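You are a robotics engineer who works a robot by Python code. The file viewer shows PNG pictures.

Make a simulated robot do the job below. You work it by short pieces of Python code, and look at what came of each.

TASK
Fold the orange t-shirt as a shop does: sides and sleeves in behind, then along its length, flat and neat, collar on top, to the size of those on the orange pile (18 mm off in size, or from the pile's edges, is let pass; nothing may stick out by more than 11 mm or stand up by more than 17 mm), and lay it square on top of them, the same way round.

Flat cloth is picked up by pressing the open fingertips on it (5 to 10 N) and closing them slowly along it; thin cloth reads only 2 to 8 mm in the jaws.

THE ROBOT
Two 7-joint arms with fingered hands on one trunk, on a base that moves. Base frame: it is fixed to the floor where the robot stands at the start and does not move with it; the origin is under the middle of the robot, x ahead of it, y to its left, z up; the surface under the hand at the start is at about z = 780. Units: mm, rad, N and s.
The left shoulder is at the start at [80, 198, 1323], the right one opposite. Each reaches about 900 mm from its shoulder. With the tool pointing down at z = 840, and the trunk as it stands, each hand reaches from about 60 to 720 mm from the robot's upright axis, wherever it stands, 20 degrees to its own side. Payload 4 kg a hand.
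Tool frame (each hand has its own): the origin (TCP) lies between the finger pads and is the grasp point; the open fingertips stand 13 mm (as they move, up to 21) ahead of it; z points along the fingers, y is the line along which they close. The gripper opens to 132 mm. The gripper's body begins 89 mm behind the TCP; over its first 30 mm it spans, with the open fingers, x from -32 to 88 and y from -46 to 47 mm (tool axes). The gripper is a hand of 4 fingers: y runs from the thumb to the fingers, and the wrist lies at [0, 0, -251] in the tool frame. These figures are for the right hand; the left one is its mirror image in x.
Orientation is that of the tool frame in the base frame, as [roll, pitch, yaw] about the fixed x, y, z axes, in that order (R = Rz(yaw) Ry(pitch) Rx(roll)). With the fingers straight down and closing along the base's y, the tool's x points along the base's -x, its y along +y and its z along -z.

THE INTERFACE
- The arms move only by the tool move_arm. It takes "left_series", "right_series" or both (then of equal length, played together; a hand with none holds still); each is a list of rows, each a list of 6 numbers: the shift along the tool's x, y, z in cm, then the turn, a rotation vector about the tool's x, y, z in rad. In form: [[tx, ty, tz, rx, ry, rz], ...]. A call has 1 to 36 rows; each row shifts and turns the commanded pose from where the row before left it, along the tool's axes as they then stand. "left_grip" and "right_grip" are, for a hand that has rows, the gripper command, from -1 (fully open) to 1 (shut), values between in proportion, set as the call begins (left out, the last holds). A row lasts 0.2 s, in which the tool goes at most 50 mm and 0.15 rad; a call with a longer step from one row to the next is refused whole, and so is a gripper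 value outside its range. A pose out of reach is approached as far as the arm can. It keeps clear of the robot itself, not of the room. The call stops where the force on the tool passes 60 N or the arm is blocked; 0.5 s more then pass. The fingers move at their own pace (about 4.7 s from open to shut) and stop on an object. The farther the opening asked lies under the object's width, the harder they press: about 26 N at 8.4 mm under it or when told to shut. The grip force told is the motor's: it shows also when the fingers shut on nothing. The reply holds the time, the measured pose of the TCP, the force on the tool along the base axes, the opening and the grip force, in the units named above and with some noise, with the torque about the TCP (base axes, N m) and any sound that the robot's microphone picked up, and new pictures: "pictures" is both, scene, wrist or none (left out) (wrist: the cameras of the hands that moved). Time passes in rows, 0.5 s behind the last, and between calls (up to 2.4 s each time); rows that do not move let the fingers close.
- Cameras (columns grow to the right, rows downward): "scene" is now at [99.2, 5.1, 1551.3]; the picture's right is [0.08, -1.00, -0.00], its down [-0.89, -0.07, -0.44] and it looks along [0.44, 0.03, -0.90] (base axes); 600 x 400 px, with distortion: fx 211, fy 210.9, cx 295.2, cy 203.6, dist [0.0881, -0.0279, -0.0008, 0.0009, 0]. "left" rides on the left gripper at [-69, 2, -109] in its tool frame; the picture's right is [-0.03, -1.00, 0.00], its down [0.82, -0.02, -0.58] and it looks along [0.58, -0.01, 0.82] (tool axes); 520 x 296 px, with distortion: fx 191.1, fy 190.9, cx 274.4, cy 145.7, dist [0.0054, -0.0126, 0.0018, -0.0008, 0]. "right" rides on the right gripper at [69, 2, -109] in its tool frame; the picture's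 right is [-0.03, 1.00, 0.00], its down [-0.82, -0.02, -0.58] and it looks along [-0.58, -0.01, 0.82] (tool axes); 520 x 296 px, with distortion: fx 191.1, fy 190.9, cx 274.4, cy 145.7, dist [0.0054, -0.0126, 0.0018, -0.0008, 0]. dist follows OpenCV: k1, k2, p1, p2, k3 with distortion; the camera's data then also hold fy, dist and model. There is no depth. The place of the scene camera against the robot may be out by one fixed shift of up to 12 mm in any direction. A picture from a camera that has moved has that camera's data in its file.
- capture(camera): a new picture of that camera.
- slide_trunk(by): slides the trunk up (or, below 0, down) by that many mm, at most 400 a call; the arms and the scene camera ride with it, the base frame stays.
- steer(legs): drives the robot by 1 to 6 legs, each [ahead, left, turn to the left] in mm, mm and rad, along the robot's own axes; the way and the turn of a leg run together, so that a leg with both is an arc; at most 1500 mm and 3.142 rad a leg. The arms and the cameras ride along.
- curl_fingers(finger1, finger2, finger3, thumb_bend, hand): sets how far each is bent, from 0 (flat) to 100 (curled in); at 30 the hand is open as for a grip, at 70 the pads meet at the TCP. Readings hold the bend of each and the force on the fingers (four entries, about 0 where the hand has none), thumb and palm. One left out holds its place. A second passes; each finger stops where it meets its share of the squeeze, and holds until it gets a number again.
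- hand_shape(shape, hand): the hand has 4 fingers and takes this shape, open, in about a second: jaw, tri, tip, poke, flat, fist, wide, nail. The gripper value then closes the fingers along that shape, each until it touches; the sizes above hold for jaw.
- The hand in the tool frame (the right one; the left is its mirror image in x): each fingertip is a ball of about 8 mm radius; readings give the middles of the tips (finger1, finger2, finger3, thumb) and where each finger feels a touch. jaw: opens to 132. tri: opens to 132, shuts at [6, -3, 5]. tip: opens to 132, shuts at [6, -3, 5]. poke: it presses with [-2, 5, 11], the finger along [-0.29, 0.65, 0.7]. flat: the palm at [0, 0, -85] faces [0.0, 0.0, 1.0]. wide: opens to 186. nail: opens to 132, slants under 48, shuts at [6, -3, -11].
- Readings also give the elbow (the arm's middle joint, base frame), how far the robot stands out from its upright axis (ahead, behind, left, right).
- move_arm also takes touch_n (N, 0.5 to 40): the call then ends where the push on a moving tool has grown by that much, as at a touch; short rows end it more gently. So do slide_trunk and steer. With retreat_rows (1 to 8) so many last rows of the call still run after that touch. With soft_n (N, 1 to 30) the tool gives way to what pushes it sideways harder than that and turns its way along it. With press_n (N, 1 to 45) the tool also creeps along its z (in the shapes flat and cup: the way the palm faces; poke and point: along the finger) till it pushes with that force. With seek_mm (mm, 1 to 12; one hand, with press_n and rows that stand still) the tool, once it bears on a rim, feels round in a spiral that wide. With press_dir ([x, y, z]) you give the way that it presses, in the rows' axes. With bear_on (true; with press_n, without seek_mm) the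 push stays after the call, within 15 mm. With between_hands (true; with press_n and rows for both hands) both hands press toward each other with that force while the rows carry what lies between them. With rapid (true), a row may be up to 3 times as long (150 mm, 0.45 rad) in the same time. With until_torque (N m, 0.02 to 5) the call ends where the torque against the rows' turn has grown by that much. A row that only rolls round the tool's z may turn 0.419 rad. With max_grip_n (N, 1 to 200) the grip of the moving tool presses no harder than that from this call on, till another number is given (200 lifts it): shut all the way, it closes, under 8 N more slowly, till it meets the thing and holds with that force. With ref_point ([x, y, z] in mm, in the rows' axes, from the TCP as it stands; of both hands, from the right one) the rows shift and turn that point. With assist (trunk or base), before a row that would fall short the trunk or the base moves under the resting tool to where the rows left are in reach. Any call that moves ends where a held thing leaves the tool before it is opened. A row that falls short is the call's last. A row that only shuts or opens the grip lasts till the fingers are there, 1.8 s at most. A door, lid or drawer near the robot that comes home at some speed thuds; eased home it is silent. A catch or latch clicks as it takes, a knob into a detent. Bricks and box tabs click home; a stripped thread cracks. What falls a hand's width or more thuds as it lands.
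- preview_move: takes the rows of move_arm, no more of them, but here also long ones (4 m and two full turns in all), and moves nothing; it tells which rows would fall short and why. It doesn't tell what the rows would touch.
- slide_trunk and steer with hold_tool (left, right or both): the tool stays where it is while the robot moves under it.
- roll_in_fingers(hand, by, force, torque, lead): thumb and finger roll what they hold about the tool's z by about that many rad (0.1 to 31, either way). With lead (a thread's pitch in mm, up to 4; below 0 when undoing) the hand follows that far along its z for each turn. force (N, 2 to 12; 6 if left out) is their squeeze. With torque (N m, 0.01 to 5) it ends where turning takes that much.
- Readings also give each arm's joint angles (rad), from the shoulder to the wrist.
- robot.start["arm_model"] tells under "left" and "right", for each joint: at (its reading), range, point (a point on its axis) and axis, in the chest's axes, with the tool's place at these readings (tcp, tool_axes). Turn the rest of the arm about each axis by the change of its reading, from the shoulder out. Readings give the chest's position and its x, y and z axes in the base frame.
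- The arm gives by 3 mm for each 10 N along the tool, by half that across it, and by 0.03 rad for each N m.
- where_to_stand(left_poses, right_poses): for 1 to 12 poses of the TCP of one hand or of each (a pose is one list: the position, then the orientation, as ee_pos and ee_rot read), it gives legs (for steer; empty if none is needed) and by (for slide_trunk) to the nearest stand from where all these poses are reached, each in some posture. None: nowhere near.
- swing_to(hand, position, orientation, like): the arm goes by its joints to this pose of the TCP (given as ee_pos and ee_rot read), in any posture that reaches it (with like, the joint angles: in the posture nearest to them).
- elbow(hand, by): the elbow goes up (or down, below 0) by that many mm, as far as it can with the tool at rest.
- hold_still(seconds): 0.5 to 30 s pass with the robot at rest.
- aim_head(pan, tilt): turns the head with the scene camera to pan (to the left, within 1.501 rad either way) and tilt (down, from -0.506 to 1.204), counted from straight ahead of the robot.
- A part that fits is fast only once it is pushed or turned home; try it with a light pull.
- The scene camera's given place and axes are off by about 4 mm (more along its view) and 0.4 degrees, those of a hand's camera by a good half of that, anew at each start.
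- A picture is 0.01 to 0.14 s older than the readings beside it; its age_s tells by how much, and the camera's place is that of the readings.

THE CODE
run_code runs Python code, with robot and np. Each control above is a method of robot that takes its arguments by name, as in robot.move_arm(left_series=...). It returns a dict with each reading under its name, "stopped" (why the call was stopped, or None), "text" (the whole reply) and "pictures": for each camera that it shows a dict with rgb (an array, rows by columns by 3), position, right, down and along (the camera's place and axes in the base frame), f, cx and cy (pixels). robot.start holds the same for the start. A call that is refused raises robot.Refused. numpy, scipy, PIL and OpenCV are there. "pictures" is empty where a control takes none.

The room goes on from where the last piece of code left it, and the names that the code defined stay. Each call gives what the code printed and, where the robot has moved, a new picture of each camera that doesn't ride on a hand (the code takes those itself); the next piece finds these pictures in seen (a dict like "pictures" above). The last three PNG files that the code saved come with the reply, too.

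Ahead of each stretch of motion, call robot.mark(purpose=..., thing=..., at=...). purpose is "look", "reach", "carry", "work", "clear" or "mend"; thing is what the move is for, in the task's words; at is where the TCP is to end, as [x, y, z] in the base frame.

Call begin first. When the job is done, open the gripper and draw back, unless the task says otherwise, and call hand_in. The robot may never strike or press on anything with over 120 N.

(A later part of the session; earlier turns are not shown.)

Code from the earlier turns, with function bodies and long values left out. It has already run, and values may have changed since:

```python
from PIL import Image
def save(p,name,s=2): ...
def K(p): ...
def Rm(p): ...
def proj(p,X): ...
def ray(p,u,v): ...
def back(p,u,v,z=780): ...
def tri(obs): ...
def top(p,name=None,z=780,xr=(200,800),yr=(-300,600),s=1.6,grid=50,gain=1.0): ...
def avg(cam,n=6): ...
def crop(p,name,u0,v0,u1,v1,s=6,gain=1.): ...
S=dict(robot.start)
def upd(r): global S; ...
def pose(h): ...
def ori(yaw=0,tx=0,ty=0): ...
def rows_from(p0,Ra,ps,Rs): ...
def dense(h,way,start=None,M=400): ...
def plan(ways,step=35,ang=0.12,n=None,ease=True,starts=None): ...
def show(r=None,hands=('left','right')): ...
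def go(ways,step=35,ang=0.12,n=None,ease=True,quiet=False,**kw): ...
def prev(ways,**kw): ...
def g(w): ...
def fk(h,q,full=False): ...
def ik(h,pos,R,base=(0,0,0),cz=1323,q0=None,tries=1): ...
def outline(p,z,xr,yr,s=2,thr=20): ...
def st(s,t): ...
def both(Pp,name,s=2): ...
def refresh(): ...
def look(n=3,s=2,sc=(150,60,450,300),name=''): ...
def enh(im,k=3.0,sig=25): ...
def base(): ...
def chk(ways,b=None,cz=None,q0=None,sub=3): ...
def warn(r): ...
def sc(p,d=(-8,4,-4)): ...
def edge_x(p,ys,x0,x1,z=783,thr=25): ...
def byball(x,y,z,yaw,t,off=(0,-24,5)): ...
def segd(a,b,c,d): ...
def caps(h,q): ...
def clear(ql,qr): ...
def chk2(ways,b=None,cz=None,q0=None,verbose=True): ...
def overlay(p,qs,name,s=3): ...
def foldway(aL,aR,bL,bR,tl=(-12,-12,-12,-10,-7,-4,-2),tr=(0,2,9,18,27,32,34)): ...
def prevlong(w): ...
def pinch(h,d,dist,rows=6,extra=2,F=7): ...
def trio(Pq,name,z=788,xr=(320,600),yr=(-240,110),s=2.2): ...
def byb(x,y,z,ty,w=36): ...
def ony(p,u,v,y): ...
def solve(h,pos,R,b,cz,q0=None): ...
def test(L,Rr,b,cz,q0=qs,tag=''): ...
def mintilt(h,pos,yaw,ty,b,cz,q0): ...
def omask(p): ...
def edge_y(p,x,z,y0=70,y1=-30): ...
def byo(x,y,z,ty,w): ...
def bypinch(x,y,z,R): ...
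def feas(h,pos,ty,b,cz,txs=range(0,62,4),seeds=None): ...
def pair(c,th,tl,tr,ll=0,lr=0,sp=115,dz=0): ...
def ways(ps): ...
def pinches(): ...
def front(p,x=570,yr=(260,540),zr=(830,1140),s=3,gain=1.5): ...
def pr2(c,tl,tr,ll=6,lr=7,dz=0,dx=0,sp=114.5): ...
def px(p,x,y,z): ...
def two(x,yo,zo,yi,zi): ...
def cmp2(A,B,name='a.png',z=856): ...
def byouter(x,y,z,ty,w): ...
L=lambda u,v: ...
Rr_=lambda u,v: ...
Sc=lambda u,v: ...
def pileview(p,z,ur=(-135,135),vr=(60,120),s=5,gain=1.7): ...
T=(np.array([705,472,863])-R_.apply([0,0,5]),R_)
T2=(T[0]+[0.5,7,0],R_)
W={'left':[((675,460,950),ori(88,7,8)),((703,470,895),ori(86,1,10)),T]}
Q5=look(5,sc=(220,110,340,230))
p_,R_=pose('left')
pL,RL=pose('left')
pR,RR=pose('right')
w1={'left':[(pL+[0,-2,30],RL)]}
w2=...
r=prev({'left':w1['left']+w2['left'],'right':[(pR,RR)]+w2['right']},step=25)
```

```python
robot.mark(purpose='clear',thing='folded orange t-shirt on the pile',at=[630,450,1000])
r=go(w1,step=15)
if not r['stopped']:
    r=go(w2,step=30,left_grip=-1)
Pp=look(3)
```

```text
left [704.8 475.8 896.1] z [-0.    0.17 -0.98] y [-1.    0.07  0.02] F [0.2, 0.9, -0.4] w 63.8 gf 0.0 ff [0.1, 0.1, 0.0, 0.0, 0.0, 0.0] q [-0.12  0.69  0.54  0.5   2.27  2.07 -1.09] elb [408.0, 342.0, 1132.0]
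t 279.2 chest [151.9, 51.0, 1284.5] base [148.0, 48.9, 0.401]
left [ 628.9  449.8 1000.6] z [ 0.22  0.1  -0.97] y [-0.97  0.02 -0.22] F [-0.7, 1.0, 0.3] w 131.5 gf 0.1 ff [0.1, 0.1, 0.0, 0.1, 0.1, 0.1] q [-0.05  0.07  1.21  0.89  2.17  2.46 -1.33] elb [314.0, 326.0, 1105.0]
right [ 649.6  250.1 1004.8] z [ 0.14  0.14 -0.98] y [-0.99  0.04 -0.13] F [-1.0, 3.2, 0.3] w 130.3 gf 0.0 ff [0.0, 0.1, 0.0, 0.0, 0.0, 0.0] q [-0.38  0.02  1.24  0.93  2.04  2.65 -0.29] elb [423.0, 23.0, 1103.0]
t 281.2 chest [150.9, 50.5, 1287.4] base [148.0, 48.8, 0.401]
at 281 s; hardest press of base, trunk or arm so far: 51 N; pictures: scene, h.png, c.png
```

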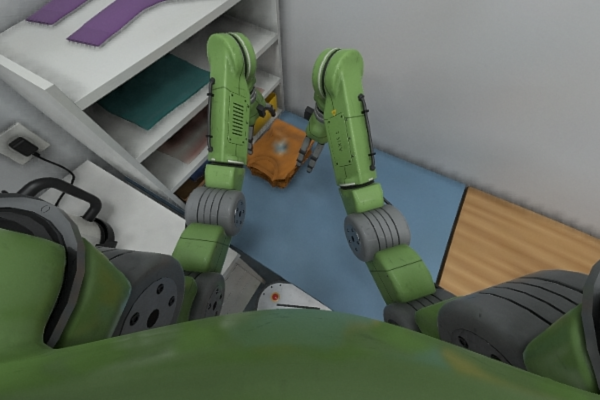

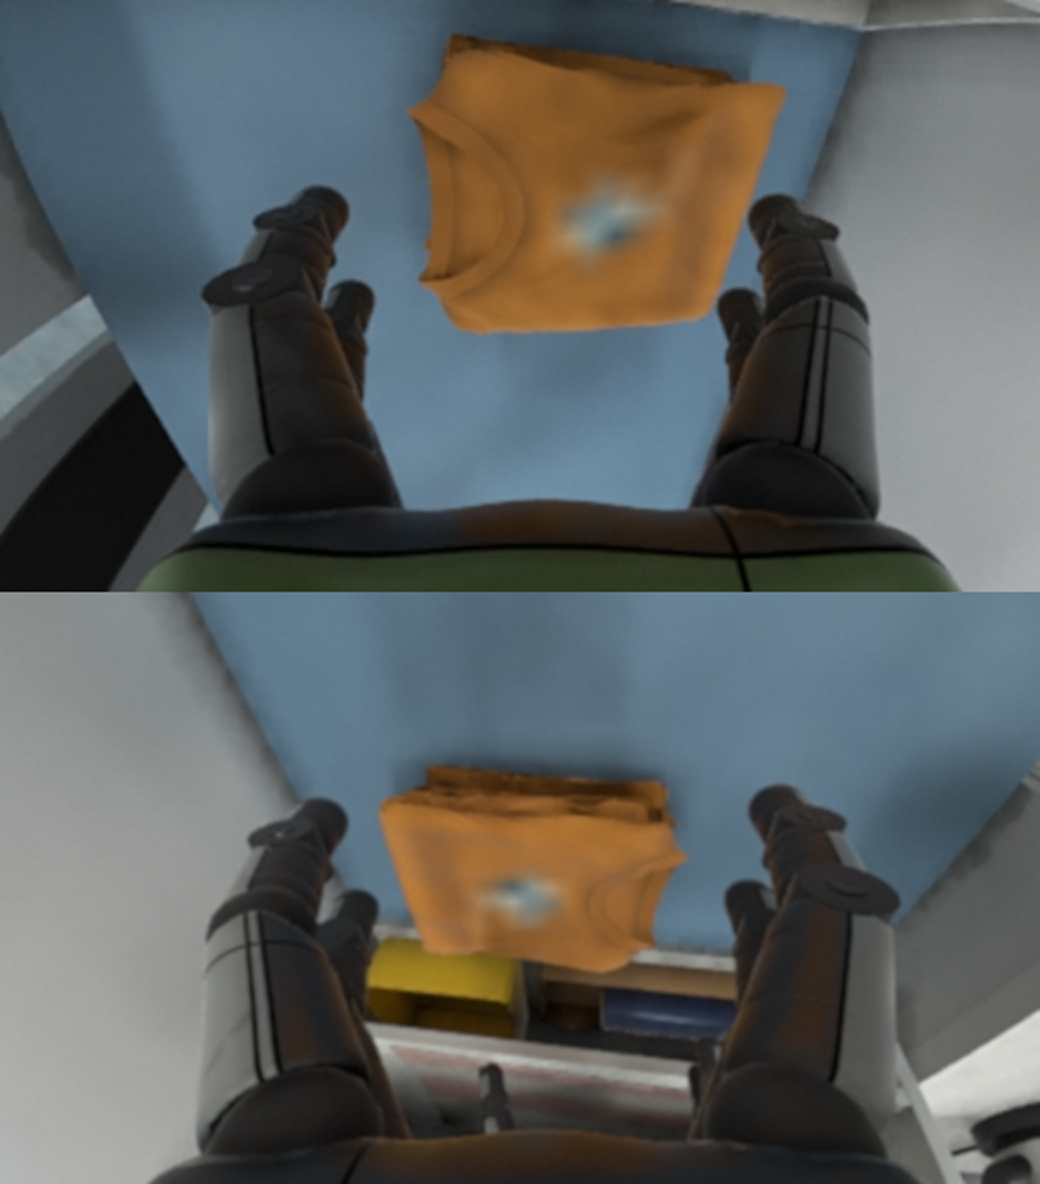

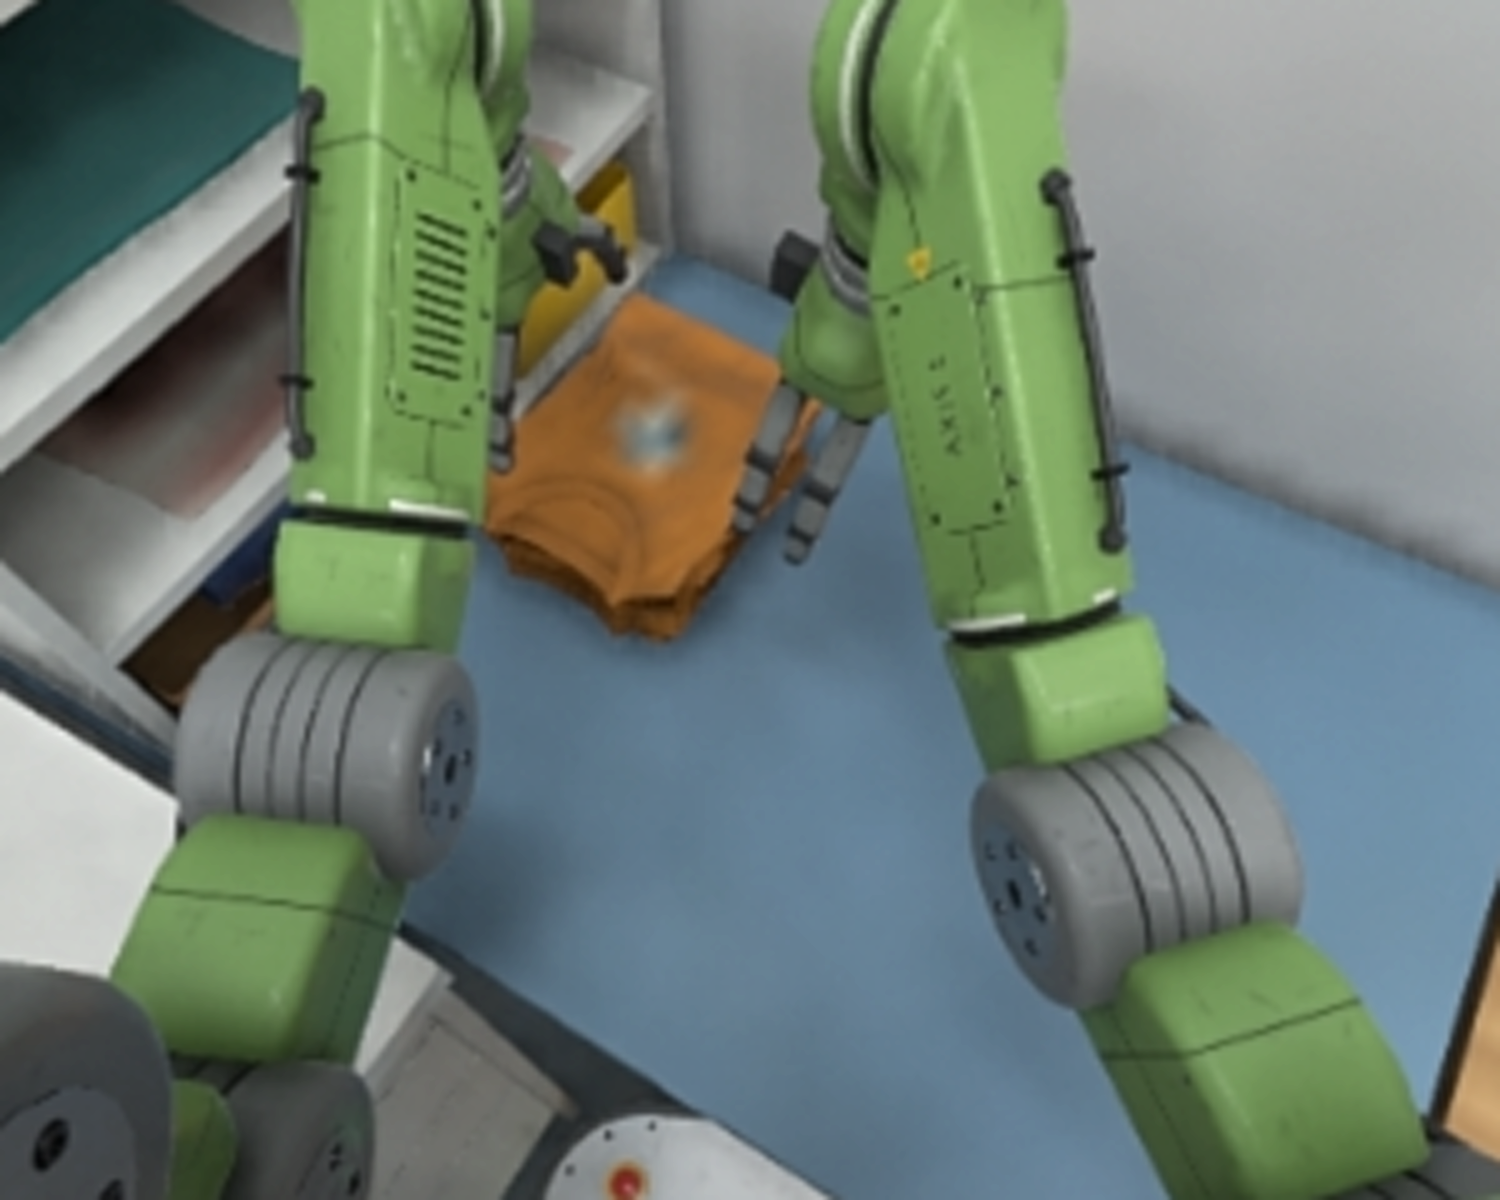

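```python
from PIL import Image
Pq={c:avg(c,8) for c in ['left','right']}
a=pileview(Pq['left'],860,ur=(-145,145),vr=(-130,130),s=4,gain=1.5)
Image.fromarray(a).save('a.png')
b=pileview(Pq['left'],848,ur=(-145,145),vr=(50,130),s=4,gain=1.9)
c=pileview(Pq['left'],835,ur=(-145,145),vr=(50,130),s=4,gain=1.9)
d=pileview(Pq['right'],860,ur=(-145,145),vr=(-130,-50),s=4,gain=1.5)
e=pileview(Pq['right'],835,ur=(-145,145),vr=(-130,-50),s=4,gain=1.5)
Image.fromarray(np.hstack([b,c,d,e])).save('b.png')
print(Pq['left']['position'],Pq['right']['position'])
```

```text
[ 602.8  507.  1112.6] [ 631.9  166.  1100.9]
at 281 s; hardest press of base, trunk or arm so far: 51 N; pictures: a.png, b.png
```

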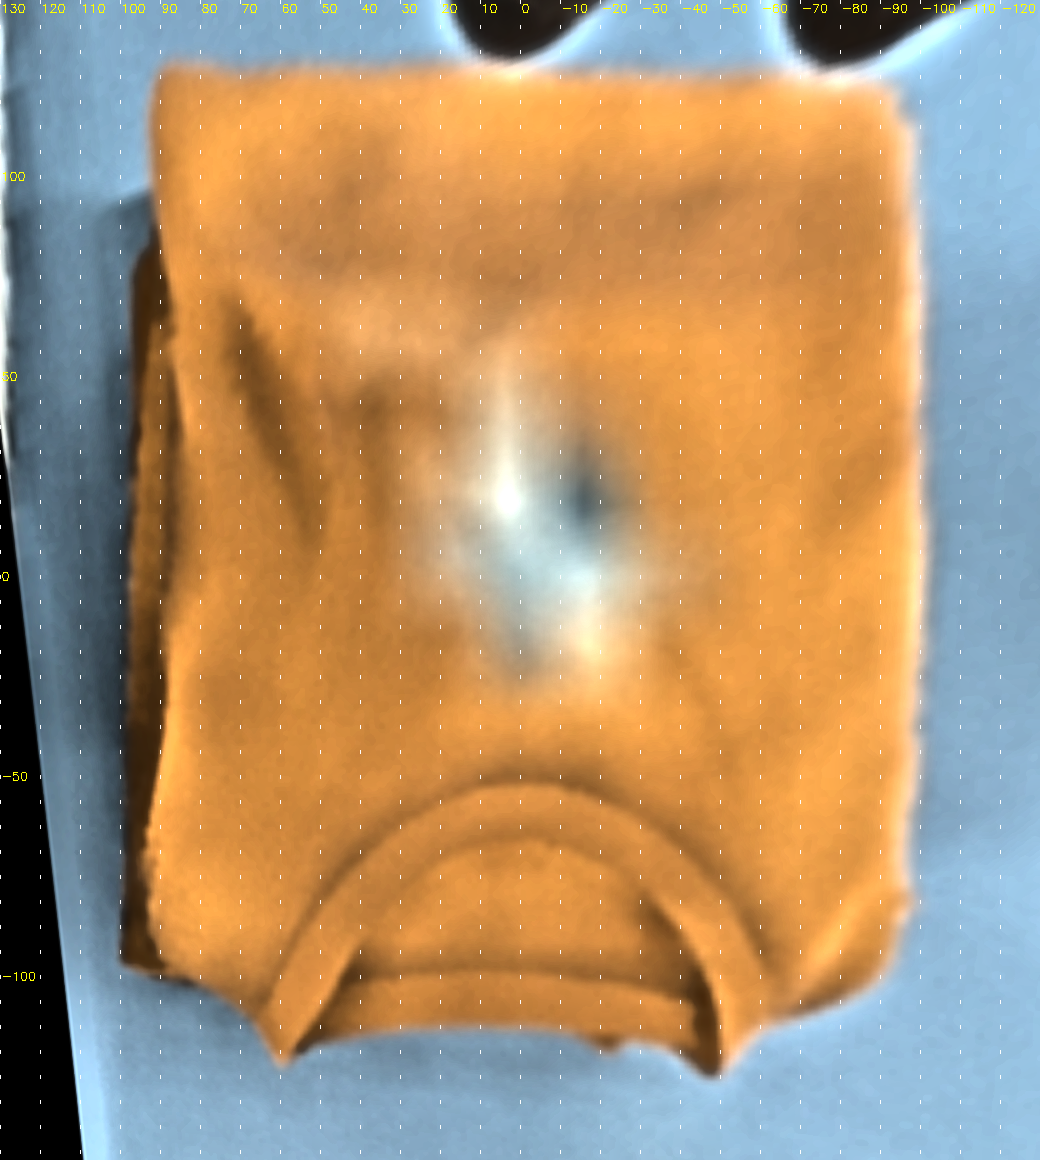

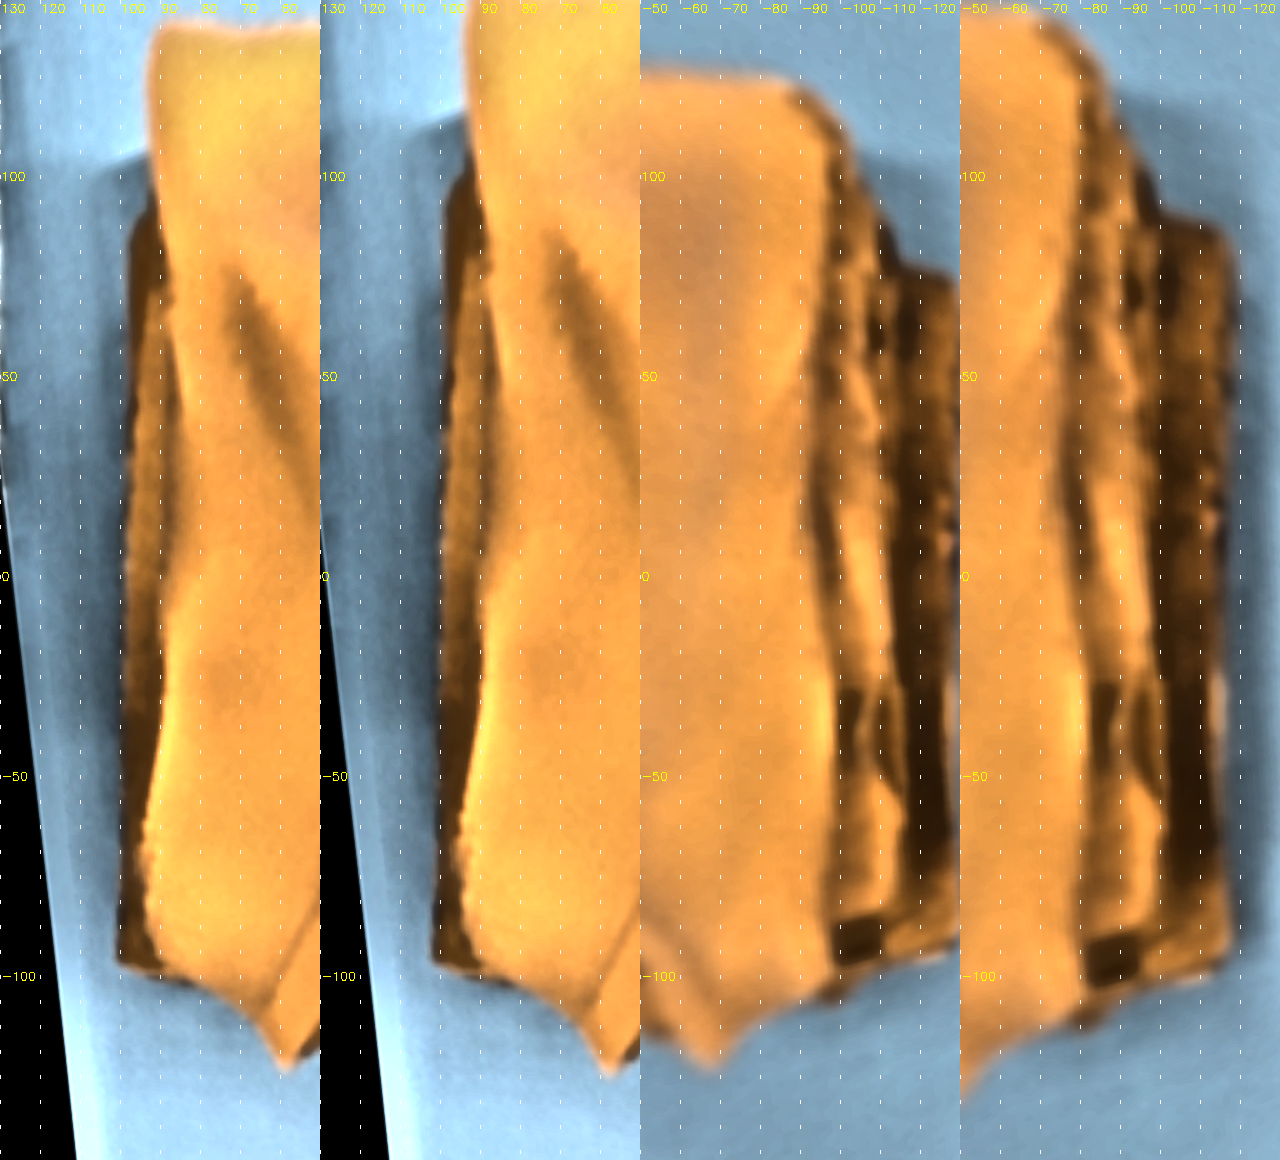

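Request:
hand_in()

```text
Handed in.
```

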